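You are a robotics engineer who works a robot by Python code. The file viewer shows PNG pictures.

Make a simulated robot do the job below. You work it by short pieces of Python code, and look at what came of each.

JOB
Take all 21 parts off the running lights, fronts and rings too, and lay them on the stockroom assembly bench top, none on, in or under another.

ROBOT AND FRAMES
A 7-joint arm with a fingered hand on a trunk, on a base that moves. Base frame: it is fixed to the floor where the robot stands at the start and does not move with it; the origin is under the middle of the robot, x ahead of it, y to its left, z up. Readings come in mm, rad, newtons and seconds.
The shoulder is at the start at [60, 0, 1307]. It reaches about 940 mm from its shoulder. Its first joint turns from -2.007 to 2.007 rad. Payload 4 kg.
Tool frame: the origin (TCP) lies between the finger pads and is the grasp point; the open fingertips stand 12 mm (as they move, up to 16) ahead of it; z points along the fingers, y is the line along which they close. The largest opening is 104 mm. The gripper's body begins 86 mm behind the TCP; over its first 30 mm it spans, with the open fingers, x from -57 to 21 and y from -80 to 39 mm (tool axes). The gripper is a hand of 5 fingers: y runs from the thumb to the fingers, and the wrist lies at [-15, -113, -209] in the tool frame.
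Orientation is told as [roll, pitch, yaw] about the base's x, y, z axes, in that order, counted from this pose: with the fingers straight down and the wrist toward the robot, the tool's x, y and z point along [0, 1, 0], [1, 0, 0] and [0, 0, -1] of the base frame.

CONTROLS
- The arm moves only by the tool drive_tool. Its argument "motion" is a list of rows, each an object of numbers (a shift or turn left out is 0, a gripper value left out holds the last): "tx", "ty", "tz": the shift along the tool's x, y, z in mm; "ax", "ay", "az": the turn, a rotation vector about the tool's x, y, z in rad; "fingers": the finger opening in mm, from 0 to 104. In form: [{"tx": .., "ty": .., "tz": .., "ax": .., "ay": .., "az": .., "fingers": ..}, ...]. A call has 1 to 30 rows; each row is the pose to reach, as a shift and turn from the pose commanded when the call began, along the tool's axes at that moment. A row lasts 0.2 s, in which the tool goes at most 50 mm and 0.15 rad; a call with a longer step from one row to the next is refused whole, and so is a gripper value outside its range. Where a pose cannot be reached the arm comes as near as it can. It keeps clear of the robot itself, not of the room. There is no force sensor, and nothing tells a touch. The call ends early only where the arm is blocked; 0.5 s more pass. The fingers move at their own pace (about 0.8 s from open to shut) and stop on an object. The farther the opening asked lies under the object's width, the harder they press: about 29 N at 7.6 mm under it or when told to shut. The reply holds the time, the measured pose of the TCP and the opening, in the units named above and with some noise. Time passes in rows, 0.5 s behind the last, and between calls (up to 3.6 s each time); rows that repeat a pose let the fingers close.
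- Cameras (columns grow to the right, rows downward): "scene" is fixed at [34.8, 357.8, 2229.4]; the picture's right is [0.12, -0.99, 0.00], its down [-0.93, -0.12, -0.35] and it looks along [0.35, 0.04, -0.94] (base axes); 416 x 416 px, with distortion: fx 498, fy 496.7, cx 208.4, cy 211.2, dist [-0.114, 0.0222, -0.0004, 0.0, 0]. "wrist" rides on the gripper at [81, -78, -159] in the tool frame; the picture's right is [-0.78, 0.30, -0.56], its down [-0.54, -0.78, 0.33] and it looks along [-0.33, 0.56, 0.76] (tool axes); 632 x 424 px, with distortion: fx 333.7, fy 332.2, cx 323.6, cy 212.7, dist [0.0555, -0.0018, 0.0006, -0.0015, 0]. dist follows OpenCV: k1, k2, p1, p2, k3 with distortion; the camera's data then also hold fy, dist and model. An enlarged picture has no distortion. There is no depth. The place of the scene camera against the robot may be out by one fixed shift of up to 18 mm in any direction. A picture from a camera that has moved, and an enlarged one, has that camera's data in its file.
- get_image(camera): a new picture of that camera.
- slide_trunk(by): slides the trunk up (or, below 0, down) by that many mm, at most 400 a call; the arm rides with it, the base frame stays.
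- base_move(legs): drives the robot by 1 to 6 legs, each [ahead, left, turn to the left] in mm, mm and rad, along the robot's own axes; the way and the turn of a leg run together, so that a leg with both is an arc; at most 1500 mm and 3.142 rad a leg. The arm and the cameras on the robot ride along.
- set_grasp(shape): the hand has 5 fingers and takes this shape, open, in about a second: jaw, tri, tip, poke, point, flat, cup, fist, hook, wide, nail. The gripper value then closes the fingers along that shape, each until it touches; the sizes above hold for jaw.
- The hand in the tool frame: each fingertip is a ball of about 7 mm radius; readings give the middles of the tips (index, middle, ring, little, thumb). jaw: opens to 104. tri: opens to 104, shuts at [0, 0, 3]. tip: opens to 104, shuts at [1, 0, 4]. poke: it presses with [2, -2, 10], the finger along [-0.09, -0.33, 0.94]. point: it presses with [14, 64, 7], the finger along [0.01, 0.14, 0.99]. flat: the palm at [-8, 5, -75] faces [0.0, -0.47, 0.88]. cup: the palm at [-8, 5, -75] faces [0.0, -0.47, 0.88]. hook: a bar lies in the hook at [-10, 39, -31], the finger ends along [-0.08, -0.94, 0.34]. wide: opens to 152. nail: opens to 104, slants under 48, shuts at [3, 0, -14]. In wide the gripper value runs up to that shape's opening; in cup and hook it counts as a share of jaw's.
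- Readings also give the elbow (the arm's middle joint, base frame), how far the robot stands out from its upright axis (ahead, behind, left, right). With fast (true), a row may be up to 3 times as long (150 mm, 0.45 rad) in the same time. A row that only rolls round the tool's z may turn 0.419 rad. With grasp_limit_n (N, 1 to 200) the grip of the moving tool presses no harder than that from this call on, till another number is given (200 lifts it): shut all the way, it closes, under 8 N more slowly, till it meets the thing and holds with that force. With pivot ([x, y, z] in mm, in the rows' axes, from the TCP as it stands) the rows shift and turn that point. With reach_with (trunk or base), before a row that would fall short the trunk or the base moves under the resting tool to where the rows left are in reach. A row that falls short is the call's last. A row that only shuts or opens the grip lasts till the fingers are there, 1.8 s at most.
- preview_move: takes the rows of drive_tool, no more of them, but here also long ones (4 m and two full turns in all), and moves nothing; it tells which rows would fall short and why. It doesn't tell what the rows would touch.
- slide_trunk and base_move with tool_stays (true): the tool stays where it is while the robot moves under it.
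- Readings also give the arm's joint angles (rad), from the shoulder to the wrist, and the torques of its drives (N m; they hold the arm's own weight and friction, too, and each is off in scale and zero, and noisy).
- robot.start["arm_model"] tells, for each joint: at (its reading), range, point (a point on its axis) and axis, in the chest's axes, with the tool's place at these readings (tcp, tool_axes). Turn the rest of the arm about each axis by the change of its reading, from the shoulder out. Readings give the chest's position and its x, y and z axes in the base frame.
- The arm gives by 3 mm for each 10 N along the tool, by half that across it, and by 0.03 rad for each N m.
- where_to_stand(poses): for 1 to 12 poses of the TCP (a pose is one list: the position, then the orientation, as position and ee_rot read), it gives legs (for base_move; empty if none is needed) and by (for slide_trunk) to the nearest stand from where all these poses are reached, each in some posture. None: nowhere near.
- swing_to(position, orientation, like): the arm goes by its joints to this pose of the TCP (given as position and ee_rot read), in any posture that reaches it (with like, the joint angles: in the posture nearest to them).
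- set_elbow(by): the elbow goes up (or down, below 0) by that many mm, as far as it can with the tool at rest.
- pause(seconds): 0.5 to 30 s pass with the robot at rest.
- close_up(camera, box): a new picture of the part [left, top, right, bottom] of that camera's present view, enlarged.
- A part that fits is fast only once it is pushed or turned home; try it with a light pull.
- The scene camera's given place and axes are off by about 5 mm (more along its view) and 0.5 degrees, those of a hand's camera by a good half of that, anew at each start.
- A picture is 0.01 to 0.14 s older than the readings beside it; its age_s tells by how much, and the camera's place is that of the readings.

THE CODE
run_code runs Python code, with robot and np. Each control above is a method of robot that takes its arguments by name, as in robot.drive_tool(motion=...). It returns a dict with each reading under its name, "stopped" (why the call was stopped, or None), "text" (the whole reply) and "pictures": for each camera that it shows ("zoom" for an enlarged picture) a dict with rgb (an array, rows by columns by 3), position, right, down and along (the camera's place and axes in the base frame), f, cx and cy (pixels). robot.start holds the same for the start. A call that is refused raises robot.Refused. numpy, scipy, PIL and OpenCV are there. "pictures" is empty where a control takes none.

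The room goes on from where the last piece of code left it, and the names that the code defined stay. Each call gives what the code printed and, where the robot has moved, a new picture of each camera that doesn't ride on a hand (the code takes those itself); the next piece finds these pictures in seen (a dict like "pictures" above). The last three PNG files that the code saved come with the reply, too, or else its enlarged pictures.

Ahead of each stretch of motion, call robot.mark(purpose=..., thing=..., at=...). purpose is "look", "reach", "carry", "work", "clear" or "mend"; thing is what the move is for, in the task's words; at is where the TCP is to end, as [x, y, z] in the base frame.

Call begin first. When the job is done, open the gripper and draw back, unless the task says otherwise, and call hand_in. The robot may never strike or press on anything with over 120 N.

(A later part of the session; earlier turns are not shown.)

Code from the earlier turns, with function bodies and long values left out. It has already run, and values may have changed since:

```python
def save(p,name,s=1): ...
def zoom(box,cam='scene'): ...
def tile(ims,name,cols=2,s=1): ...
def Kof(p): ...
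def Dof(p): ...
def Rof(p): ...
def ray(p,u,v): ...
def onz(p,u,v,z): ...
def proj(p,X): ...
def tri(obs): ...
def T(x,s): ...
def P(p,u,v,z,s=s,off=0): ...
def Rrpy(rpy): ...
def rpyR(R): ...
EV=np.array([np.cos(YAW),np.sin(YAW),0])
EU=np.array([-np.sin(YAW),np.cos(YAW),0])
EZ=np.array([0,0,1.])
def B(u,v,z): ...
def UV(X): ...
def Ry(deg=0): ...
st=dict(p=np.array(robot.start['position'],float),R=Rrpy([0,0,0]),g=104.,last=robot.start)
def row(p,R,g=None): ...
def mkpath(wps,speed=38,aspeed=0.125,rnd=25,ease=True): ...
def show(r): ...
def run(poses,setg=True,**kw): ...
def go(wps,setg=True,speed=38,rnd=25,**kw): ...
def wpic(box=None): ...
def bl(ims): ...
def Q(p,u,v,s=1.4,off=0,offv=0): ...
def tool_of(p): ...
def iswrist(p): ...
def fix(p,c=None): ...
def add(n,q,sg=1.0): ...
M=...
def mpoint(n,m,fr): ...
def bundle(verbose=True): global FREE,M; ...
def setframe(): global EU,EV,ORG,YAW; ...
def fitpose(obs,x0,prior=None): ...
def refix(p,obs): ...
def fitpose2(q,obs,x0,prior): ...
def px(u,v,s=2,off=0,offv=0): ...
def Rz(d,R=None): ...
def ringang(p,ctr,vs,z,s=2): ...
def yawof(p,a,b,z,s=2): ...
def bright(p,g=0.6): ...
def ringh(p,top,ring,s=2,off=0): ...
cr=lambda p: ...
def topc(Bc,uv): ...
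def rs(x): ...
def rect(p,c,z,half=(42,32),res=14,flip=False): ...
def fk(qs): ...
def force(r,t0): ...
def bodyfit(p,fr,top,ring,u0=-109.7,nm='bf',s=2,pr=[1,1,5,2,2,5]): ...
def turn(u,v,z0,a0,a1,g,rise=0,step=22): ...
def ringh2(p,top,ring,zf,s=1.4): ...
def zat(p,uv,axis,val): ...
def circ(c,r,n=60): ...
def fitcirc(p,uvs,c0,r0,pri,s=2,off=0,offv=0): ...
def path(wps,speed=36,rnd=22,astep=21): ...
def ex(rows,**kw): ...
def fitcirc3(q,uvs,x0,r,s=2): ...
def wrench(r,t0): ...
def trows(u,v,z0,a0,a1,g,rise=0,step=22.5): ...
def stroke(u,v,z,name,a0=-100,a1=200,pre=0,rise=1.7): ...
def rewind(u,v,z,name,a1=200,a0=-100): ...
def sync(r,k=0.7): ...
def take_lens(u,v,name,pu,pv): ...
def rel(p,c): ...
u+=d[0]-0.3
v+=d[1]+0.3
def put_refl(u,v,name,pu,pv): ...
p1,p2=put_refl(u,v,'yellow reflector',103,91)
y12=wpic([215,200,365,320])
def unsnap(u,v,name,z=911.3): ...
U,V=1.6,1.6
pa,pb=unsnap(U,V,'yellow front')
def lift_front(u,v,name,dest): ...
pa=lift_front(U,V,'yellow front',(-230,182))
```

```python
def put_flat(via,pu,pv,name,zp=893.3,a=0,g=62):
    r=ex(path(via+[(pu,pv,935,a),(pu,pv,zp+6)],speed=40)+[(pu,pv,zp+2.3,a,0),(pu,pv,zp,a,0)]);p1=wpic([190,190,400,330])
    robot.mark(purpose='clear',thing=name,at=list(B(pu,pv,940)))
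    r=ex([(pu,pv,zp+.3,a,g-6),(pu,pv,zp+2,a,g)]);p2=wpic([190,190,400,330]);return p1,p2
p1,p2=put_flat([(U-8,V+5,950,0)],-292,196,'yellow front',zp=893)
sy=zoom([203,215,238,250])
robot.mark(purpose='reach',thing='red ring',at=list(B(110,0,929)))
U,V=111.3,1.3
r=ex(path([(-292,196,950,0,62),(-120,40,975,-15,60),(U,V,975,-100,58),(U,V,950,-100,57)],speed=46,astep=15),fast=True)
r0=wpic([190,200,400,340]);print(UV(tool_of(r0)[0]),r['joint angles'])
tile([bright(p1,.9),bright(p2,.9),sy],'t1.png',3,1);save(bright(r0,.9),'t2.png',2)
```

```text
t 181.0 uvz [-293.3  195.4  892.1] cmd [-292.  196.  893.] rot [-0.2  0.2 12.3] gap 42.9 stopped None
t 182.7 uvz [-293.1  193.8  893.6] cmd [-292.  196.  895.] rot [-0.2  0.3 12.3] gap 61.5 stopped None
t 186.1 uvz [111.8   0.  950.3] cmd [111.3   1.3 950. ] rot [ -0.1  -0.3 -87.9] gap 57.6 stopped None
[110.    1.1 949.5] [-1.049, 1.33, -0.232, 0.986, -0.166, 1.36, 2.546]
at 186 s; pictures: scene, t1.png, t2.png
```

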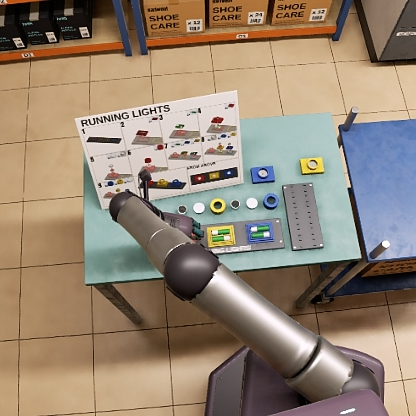

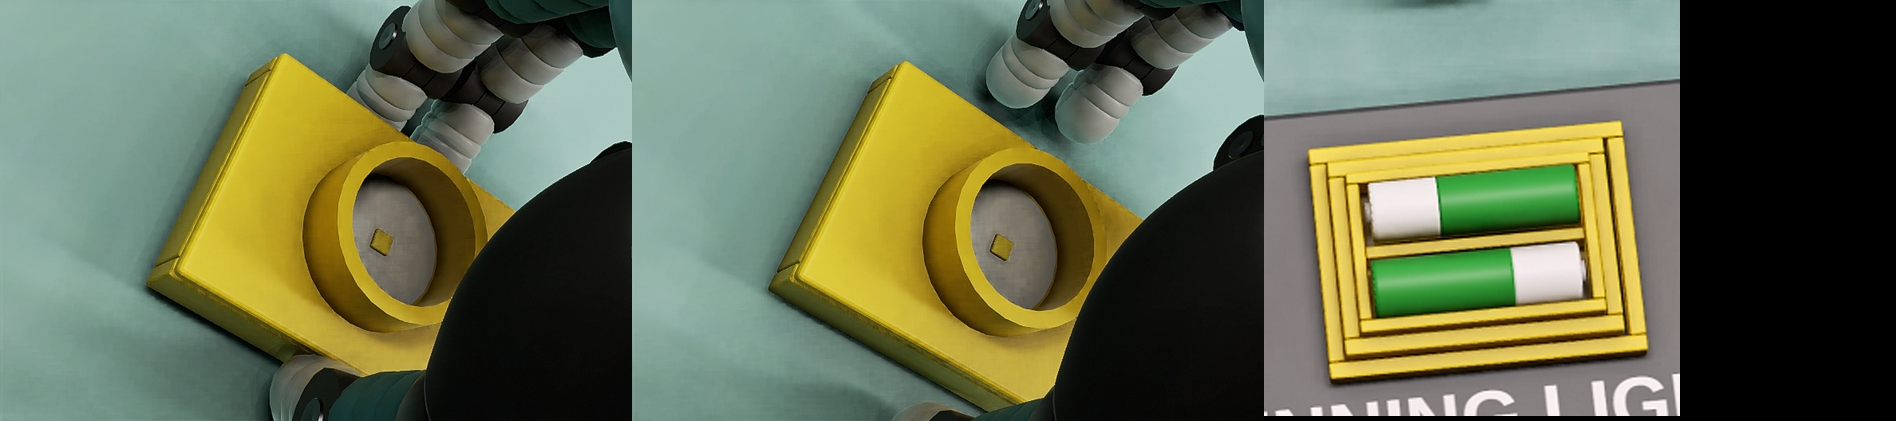

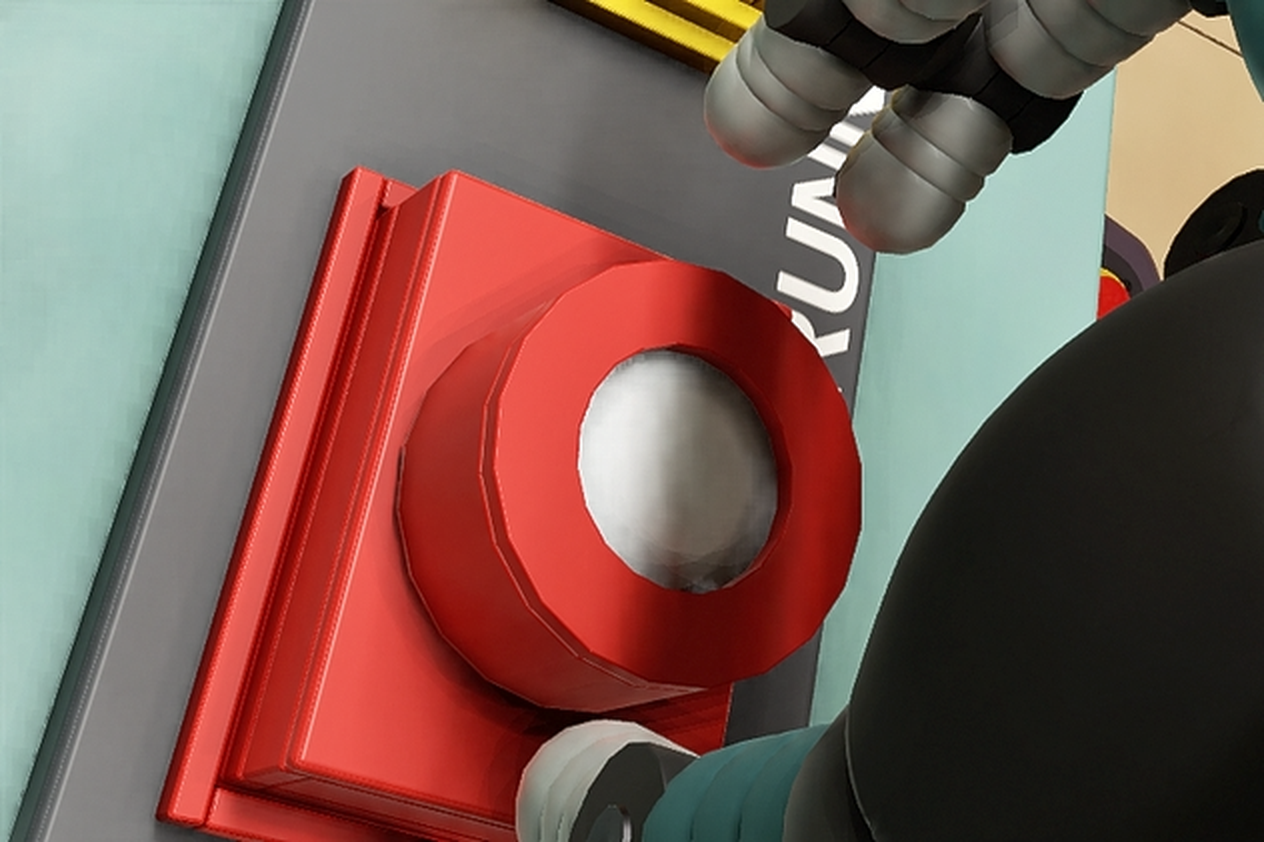

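```python
c=UV(onz(fix(r0),*px(685,468),M['zr']));print(c,rel(r0,c))
print(robot.preview_move(motion=[row(B(U,V,929),Ry(a)) for a in range(-100,241,20)])['text'])
```

```text
[110.7   0.6 937.2] [  0.8  -0.5 -12.2]
would fall short: row 11, 12, 13, 14, 15, 16 (row 11: joint 7 at its end (1 is at the shoulder); short by 1.0 mm and 1.745 rad; another posture of the arm reaches the last pose; with reach_with the robot looks for a place from which the rows are in reach)
fingertips at the last pose, as now bent (base frame): [[439.0, 446.0, 924.0], [422.0, 452.0, 924.0], [420.0, 498.0, 983.0], [410.0, 502.0, 989.0], [453.0, 519.0, 925.0]]
at 186 s; pictures: scene
```

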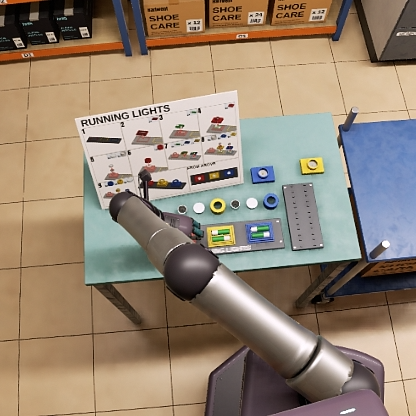

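```python
rows=[]
for a in range(-100,241,20):
    x=row(B(U,V,929),Ry(-100));x['az']=float(-np.radians(a+100));rows.append(x)
print(robot.preview_move(motion=rows)['text'])
```

```text
every row is in reach
fingertips at the last pose, as now bent (base frame): [[439.0, 446.0, 924.0], [422.0, 452.0, 924.0], [420.0, 498.0, 983.0], [410.0, 502.0, 989.0], [453.0, 519.0, 925.0]]
at 186 s; pictures: scene
```

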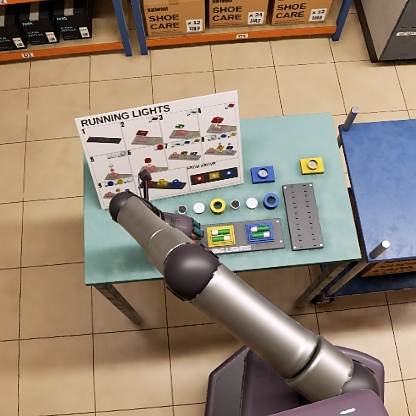

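```python
U,V=111.0,1.6
r=ex([(U,V,940,-100,57),(U,V,932,-100,57),(U,V,929.3,-100,57)])
r=stroke(U,V,929.3,'red ring',a1=225,pre=-0.7,rise=1.8);print(r['joint angles'])
r1=wpic([190,200,400,340]);save(bright(r1,.9),'t1.png',2)
```

```text
t 187.1 uvz [109.1   1.3 927.7] cmd [111.    1.6 929.3] rot [ -0.1  -0.5 -87.8] gap 57.6 stopped None
t 192.2 uvz [110.5   1.5 929.1] cmd [111.    1.6 930.4] rot [  -0.2   -0.4 -123. ] gap 32.9 stopped None
[9.2, 21.9, 2.7] [-1.6, -25.0, 2.1] [-886.0, 104.0]
[-1.199, 1.773, -1.395, 0.714, -1.888, -1.871, -0.532]
at 192 s; pictures: scene, t1.png
```

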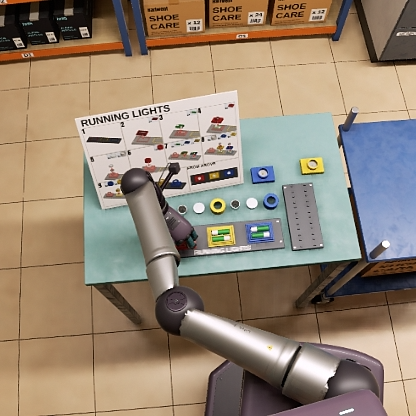

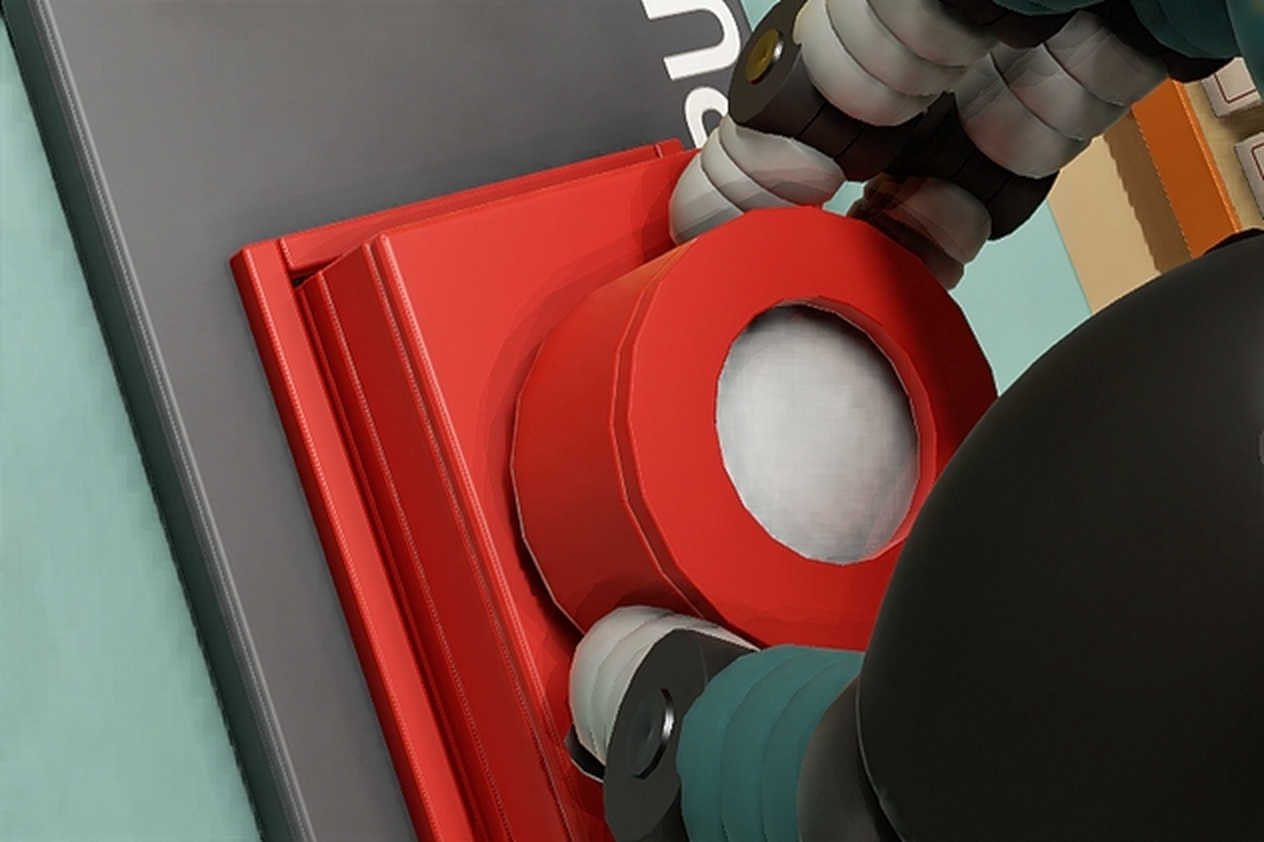

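```python
c=UV(onz(fix(r1),*px(826,431),M['zr']+1.8));print(c,rel(r1,c))
U,V=111.3,1.0
r=rewind(U,V,930.7,'red ring',a1=225);r=stroke(U,V,930.7,'red ring',a1=225,pre=-0.3,rise=1.8)
r2=wpic([190,200,400,340])
r=rewind(U,V,932.3,'red ring',a1=225);r=stroke(U,V,932.3,'red ring',a1=228,pre=1,rise=3.4)
r3=wpic([190,200,400,340])
tile([bright(r2,.9),bright(r3,.9)],'t1.png',2,1.4)
```

```text
[112.3  -1.  939. ] [ 2.3 -2.5  8.6]
t 197.2 uvz [111.3   0.1 930. ] cmd [111.3   1.  930.7] rot [ -0.1  -0.2 -88. ] gap 57.0 stopped None
t 202.4 uvz [110.2  -0.2 931.9] cmd [111.3   1.  932.2] rot [  -0.3   -0.3 -123. ] gap 30.8 stopped None
[8.0, 21.9, 4.7] [-0.6, -26.2, 3.4] [-886.0, 104.0]
t 207.5 uvz [110.2  -0.2 931.7] cmd [111.3   1.  932.3] rot [ -0.2  -0.2 -87.9] gap 57.8 stopped None
t 212.7 uvz [109.3   0.4 936.1] cmd [111.3   1.  936.7] rot [  -0.1   -0.3 -119.9] gap 30.3 stopped None
[8.9, 21.0, 3.8] [0.5, -27.2, 2.4] [-886.0, 104.0]
at 213 s; pictures: scene, t1.png
```

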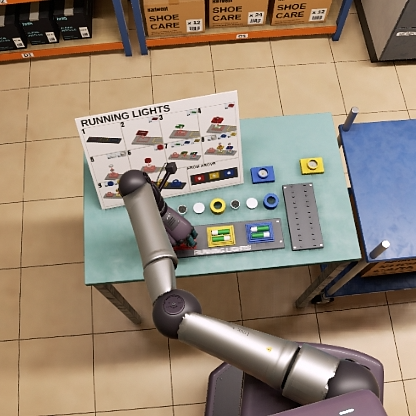

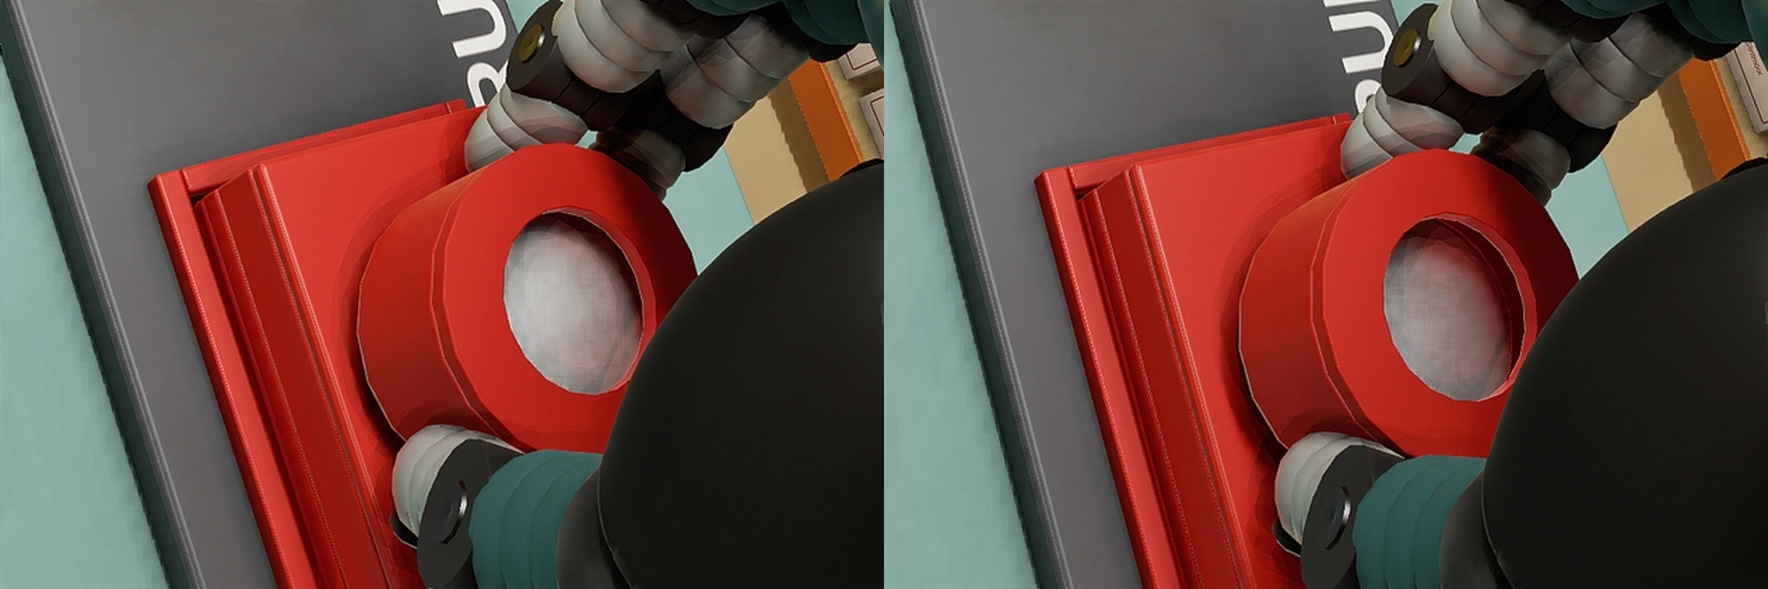

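```python
robot.mark(purpose='carry',thing='red ring',at=list(B(247,70,893)))
r=ex([(111.6,0.8,z,228,0) for z in (939,942,947,954,963)]);print(r['fingertips'])
r4=wpic([170,200,410,360]);save(bright(r4,.9),'t1.png',2)
```

```text
t 214.2 uvz [110.5   0.3 962.5] cmd [111.6   0.8 963. ] rot [  -0.1   -0.3 -119.8] gap 30.3 stopped None
[[8.9, 21.0, 3.8], [-8.4, 22.9, 3.8], [-25.1, -4.5, -66.0], [-37.5, -6.1, -69.4], [0.5, -27.2, 2.4]]
at 214 s; pictures: scene, t1.png
```

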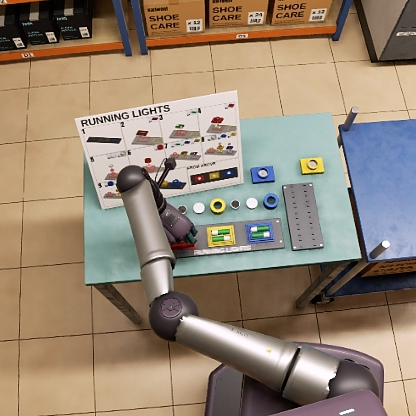

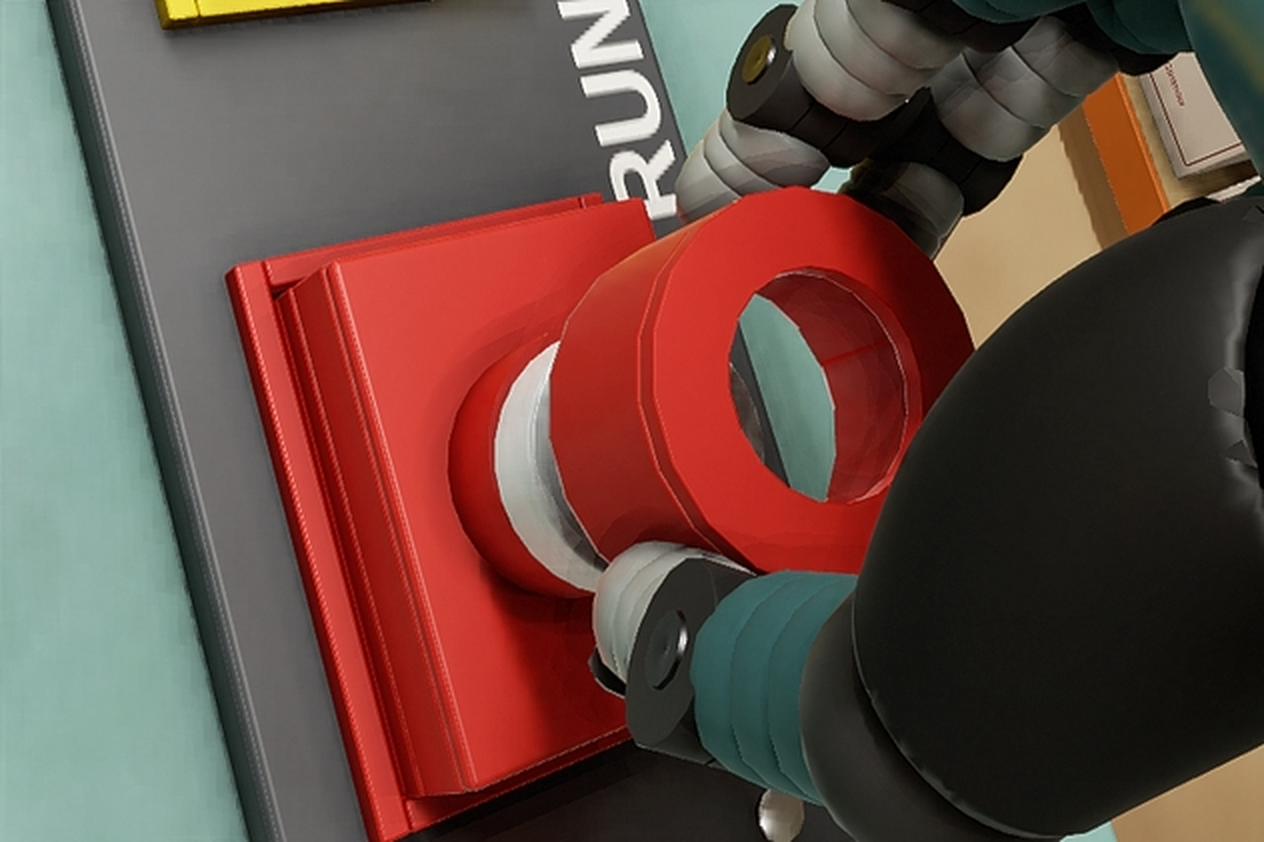

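```python
r=ex(path([(118,0,968,125),(250,68,950,8),(250,68,898,0)],astep=17)+[(250,68,894.5,0,0),(250,68,892.6,0,0)],fast=True)
r5=wpic([190,190,400,330])
robot.mark(purpose='clear',thing='red ring',at=list(B(250,68,940)))
r=ex([(250,68,893.3,0,50),(250,68,896,0,55)])
r6=wpic([190,190,400,330])
robot.mark(purpose='reach',thing='red lens',at=list(B(111,0,936)))
r=ex(path([(250,68,950,0,55),(111.8,0.8,962,0,47),(111.8,0.8,936.5,0,46)],speed=36))
r7=wpic([200,205,380,325])
tile([bright(r5,.9),bright(r6,.9)],'t1.png',2,1);save(bright(r7,.9),'t2.png',2);print(UV(tool_of(r7)[0]))
```

```text
t 219.4 uvz [250.4  67.3 892.7] cmd [250.   68.  892.6] rot [-0.2  0.  12. ] gap 31.1 stopped None
t 221.0 uvz [249.6  67.  894.2] cmd [250.  68. 896.] rot [-0.2  0.  12. ] gap 55.7 stopped None
t 223.3 uvz [109.8  -2.6 934.2] cmd [111.8   0.8 936.5] rot [-0.2  0.  12. ] gap 46.0 stopped None
[109.6  -1.1 934.9]
at 223 s; pictures: scene, t1.png, t2.png
```

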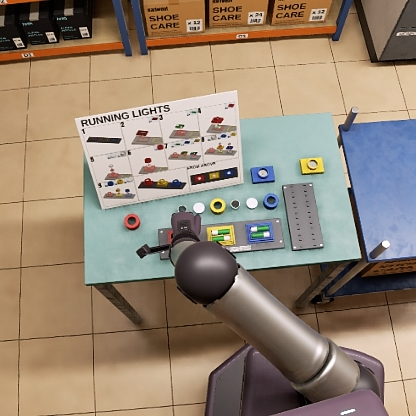

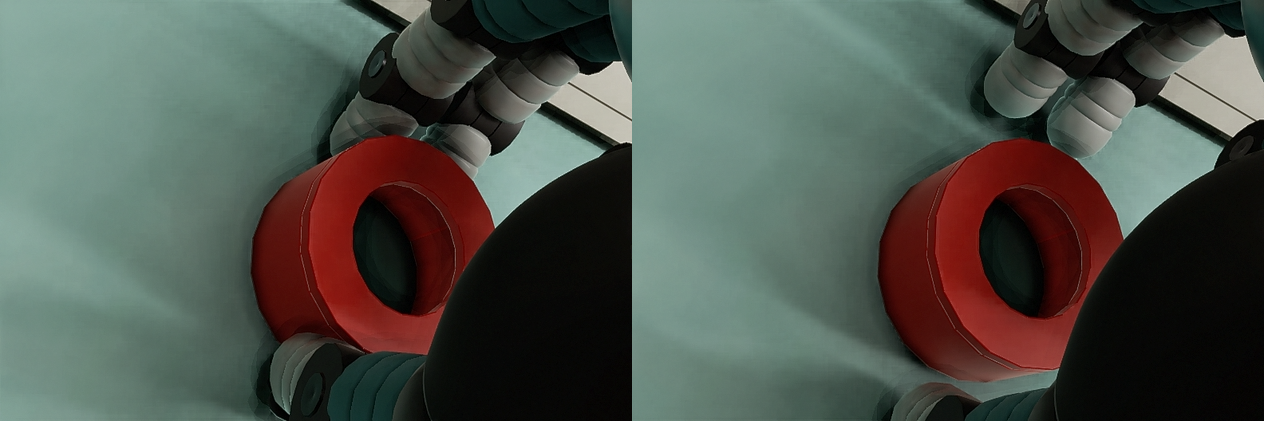

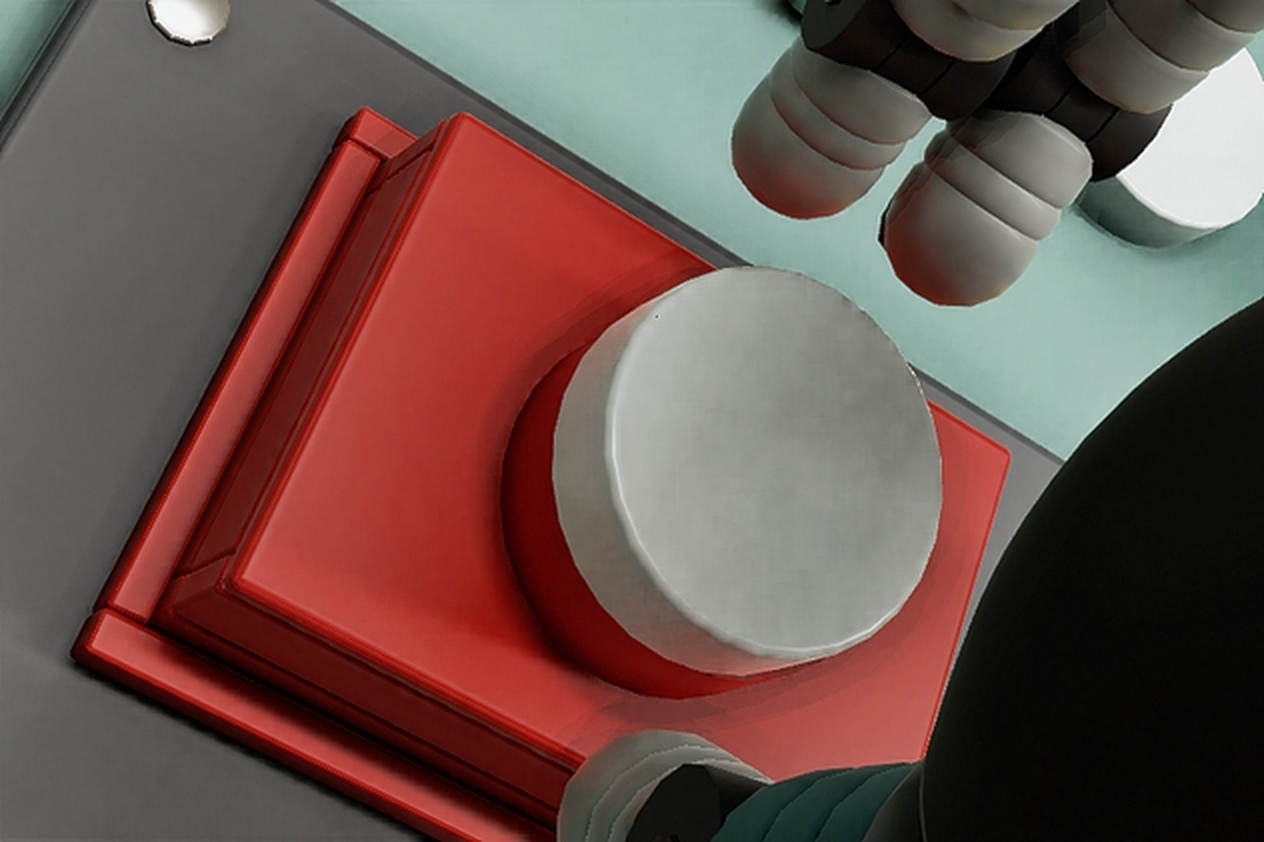

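```python
st['p']=st['p']-1.0*EZ-1.2*EU-1.2*EV
p1,p2=take_lens(112.0,0.2,'red lens',197,82)
robot.mark(purpose='reach',thing='red reflector',at=list(B(111,0,934)))
r=ex(path([(197,82,945,0,42),(111,0.6,958,0,40),(111,0.6,935,0,39)],speed=34))
r8=wpic([220,215,380,325]);print(UV(tool_of(r8)[0]))
tile([bright(p1,.9),bright(p2,.9)],'t1.png',2,1);save(bright(r8,.9),'t2.png',2)
```

```text
t 225.2 uvz [111.5   0.3 935.3] cmd [112.    0.2 936.5] rot [-0.2  0.  12. ] gap 26.0 stopped None
t 226.4 uvz [111.7   1.2 951.4] cmd [112.    0.2 952. ] rot [-0.2  0.  12. ] gap 26.8 stopped None
t 228.3 uvz [196.3  82.7 893.7] cmd [197.  82. 893.] rot [-0.2  0.  12. ] gap 26.2 stopped None
t 230.0 uvz [197.3  83.2 894.7] cmd [197.   82.  895.5] rot [-0.2  0.  12. ] gap 41.3 stopped None
t 231.9 uvz [111.5   1.5 933.7] cmd [111.    0.6 935. ] rot [-0.2  0.  12. ] gap 39.0 stopped None
[110.7   0.9 934.7]
at 232 s; pictures: scene, t1.png, t2.png
```

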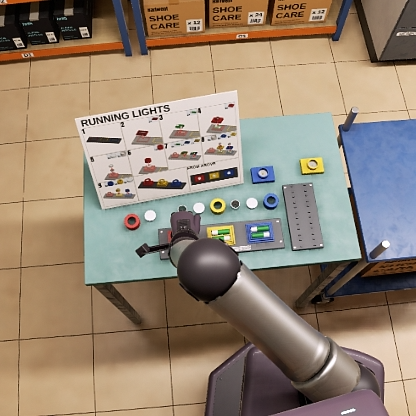

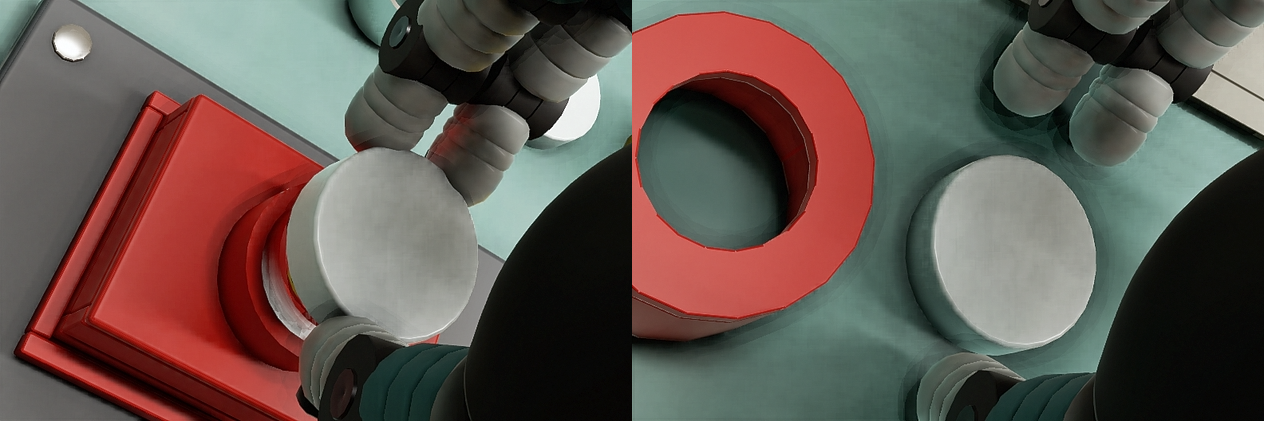

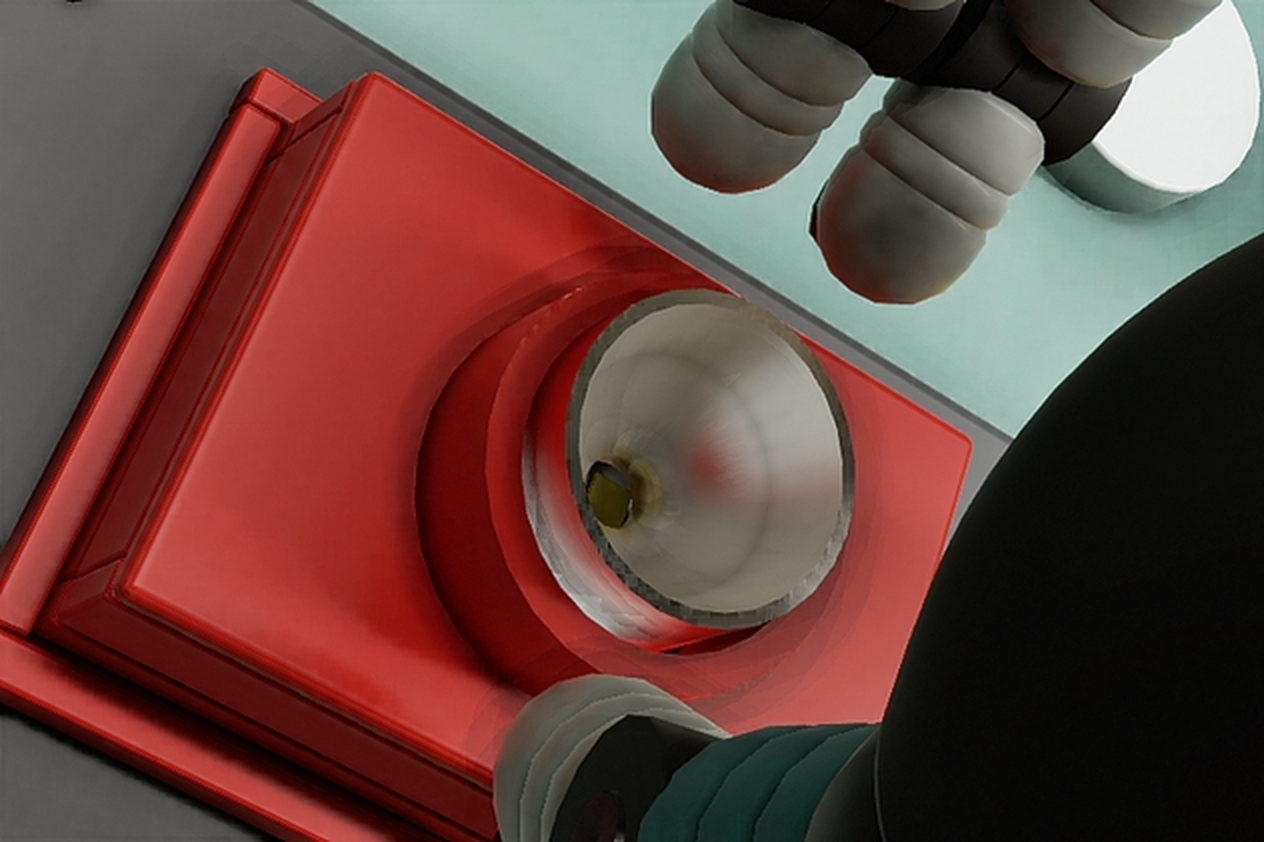

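```python
c,f=fitcirc(r8,[(567,445),(583,368),(622,313),(697,289),(772,316),(832,392),(854,482),(833,572),(783,616),(722,627),(643,603),(588,533)],(111,0,931.2),13.0,[3,3,.7,.1]);print(c,f,rel(r8,c))
d=rel(r8,c);u,v,z=UV(st['p']);u+=d[0]-0.3;v+=d[1]+0.5;zg=z+d[2]+1.5
print(u,v,zg)
r=ex([(u,v,zg,0,36),(u,v,zg,0,0)],grasp_limit_n=6);print(r['fingertips'])
r9=wpic([220,215,380,325])
robot.mark(purpose='carry',thing='red reflector',at=list(B(149,88,898)))
r=ex([(u,v,z,0,0) for z in (935,938,942,947,953)]);print(r['fingertips'])
r10=wpic([220,215,380,325]);tile([bright(r9,.9),bright(r10,.9)],'t1.png',2,1.4)
```

```text
[110.4   0.1 930.9  12.9] [-0.1 -0.1  0.2  0.2  0.  -0.3 -0.1  0.3  0.  -0.2  0.1 -0.1] [-0.2 -0.8 -3.8]
110.45272246512798 0.31673349585694477 932.7284847560013
t 233.4 uvz [110.6   0.3 932.6] cmd [110.5   0.3 932.7] rot [-0.2  0.  12. ] gap 24.6 stopped None
[[9.0, 17.9, 4.1], [-8.1, 17.4, 3.7], [-24.4, -6.3, -56.8], [-36.5, -7.8, -63.9], [0.1, -20.9, 3.4]]
t 235.1 uvz [110.7   1.7 952.5] cmd [110.5   0.3 953. ] rot [-0.2  0.  12. ] gap 20.7 stopped None
[[8.9, 15.0, 3.1], [-7.8, 14.5, 3.9], [-25.3, -6.0, -62.7], [-35.9, -6.0, -68.8], [-0.3, -19.8, 3.3]]
at 235 s; pictures: scene, t1.png
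```

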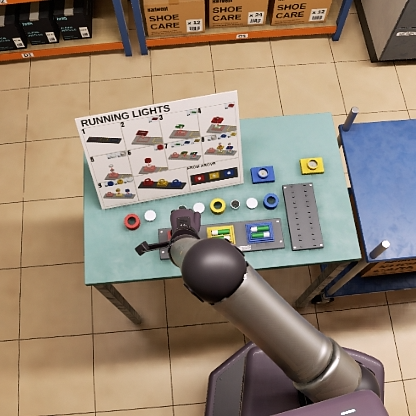

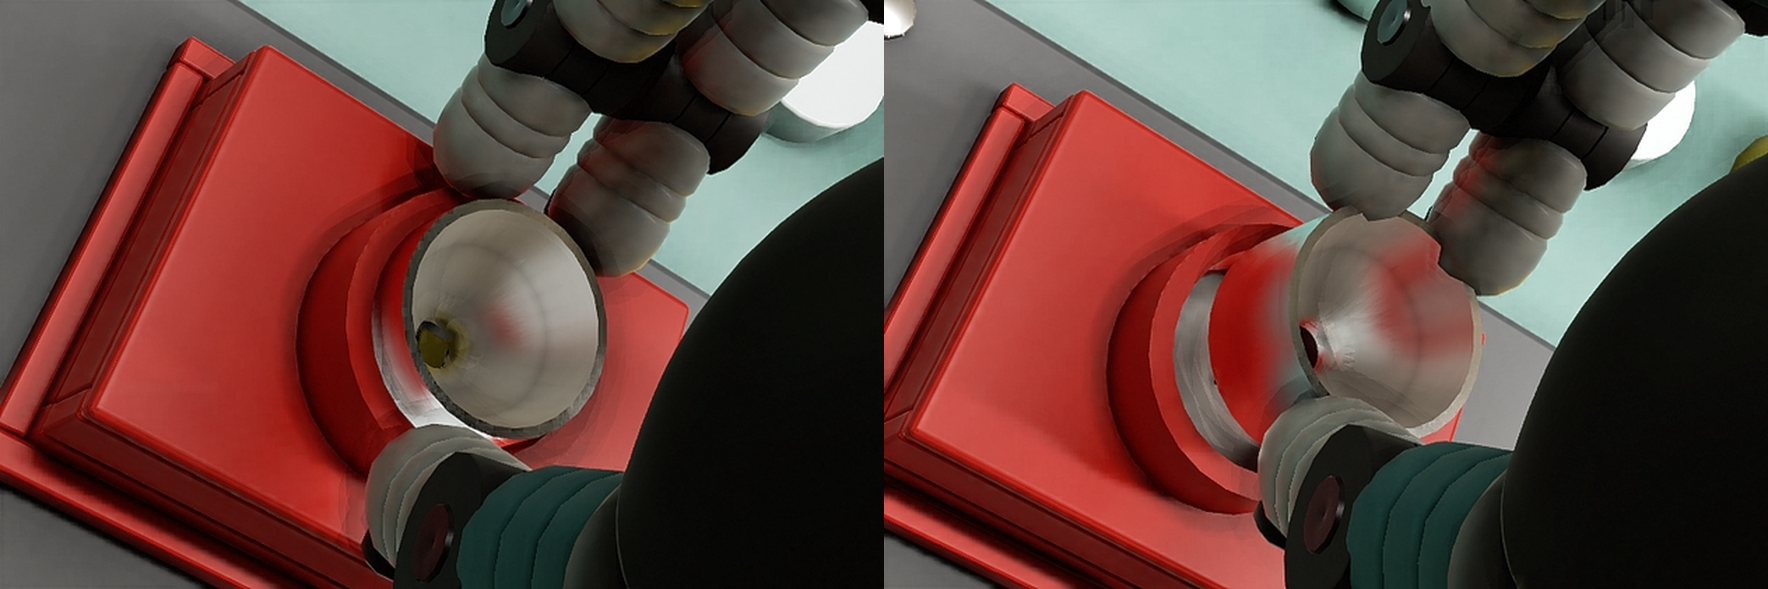

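```python
p1,p2=put_refl(u,v,'red reflector',148,86)
robot.mark(purpose='reach',thing='red front',at=list(B(110.5,0,911)))
r=ex(path([(148,86,945,0,40),(110.5,0,955,0,64),(110.5,0,912,0,62)],speed=34))
r11=wpic([215,200,365,320]);print(UV(tool_of(r11)[0]))
tile([bright(p1,.9),bright(p2,.9)],'t1.png',2,1);save(bright(r11,.8),'t2.png',2)
```

```text
t 237.2 uvz [150.4  86.2 900.2] cmd [148.   86.  898.6] rot [-0.2 -0.1 12. ] gap 20.3 stopped None
t 238.9 uvz [148.8  86.2 899.3] cmd [148.  86. 900.] rot [-0.2  0.  12. ] gap 37.5 stopped None
t 240.8 uvz [110.9  -0.5 911.3] cmd [110.5  -0.  912. ] rot [-0.2  0.  12. ] gap 62.0 stopped None
[111.   -0.  911.6]
at 241 s; pictures: scene, t1.png, t2.png
```

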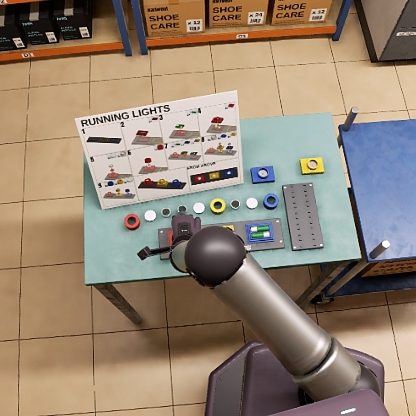

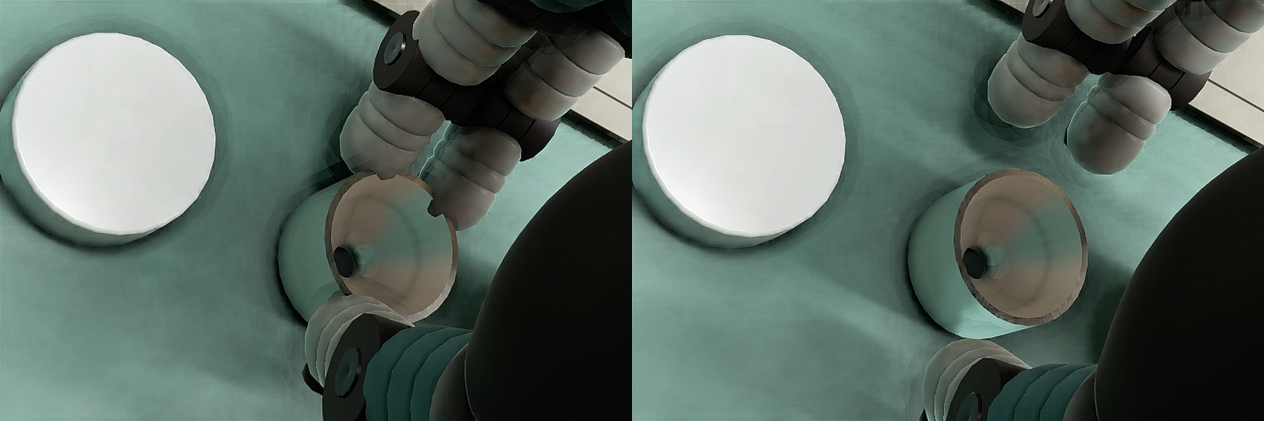

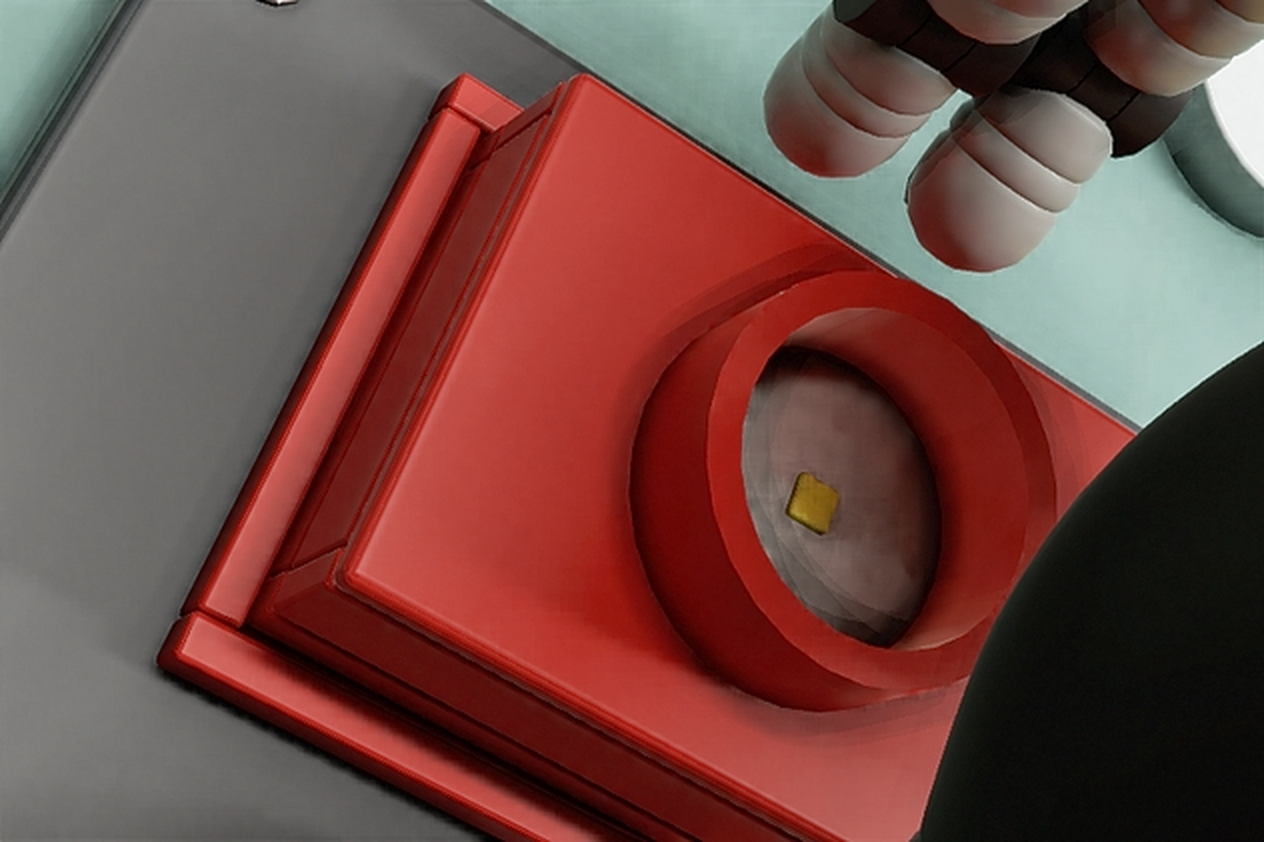

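```python
U,V=109.7,-0.4
pa,pb=unsnap(U,V,'red front');tile([bright(pa,.7),bright(pb,.7)],'t1.png',2,1.4)
```

```text
t 241.5 uvz [109.2  -0.1 911.9] cmd [109.7  -0.4 911.3] rot [-0.2  0.  12. ] gap 46.8 stopped None
[[8.2, 29.8, 3.6], [-8.3, 29.6, 3.2], [-25.2, -6.3, -55.1], [-37.9, -8.5, -61.8], [-0.4, -31.0, 3.5]]
t 243.7 uvz [107.6  -0.  916.2] cmd [109.1  -0.4 918.6] rot [-0.2  0.2 26.3] gap 35.9 stopped None
[[7.0, 28.7, 4.0], [-10.3, 26.3, 3.3], [-24.8, -5.0, -66.3], [-37.0, -5.9, -69.9], [6.2, -29.2, 2.9]] (array([ 3.9, -4.1,  6.2]), [-0.48, -0.16, 0.84])
at 244 s; pictures: scene, t1.png
```

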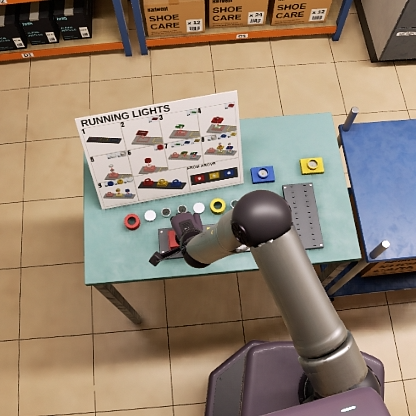

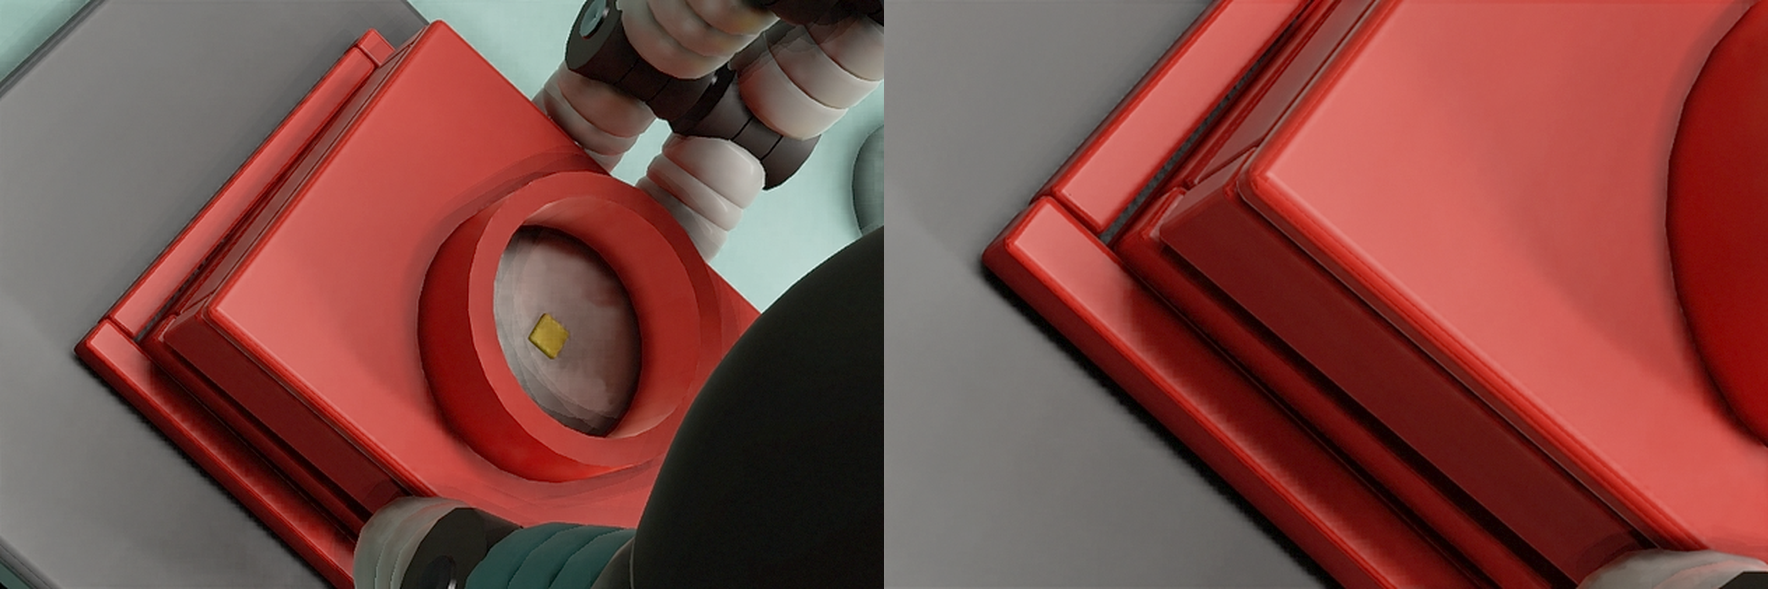

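```python
pa=lift_front(U,V,'red front',(310,-20));save(bright(pa,.8),'t1.png',2);print(st['last']['joint angles'])
```

```text
t 245.1 uvz [110.3  -0.5 911.2] cmd [109.7  -0.4 912. ] rot [-0.3  0.3 12.9] gap 52.8 stopped None
t 246.4 uvz [110.1  -0.5 911.1] cmd [109.7  -0.4 912. ] rot [-0.3  0.3 12.9] gap 42.2 stopped None
[[9.4, 28.6, 3.6], [-9.2, 28.0, 4.0], [-24.7, -7.4, -60.2], [-36.1, -7.8, -65.9], [0.1, -29.8, 3.6]]
t 247.7 uvz [110.7  -0.3 926.1] cmd [109.7  -0.4 927. ] rot [-0.3  0.3 12.9] gap 42.2 stopped None
[-0.735, 1.1, 0.19, 1.723, -2.025, 0.552, 2.492]
at 248 s; pictures: scene, t1.png
```

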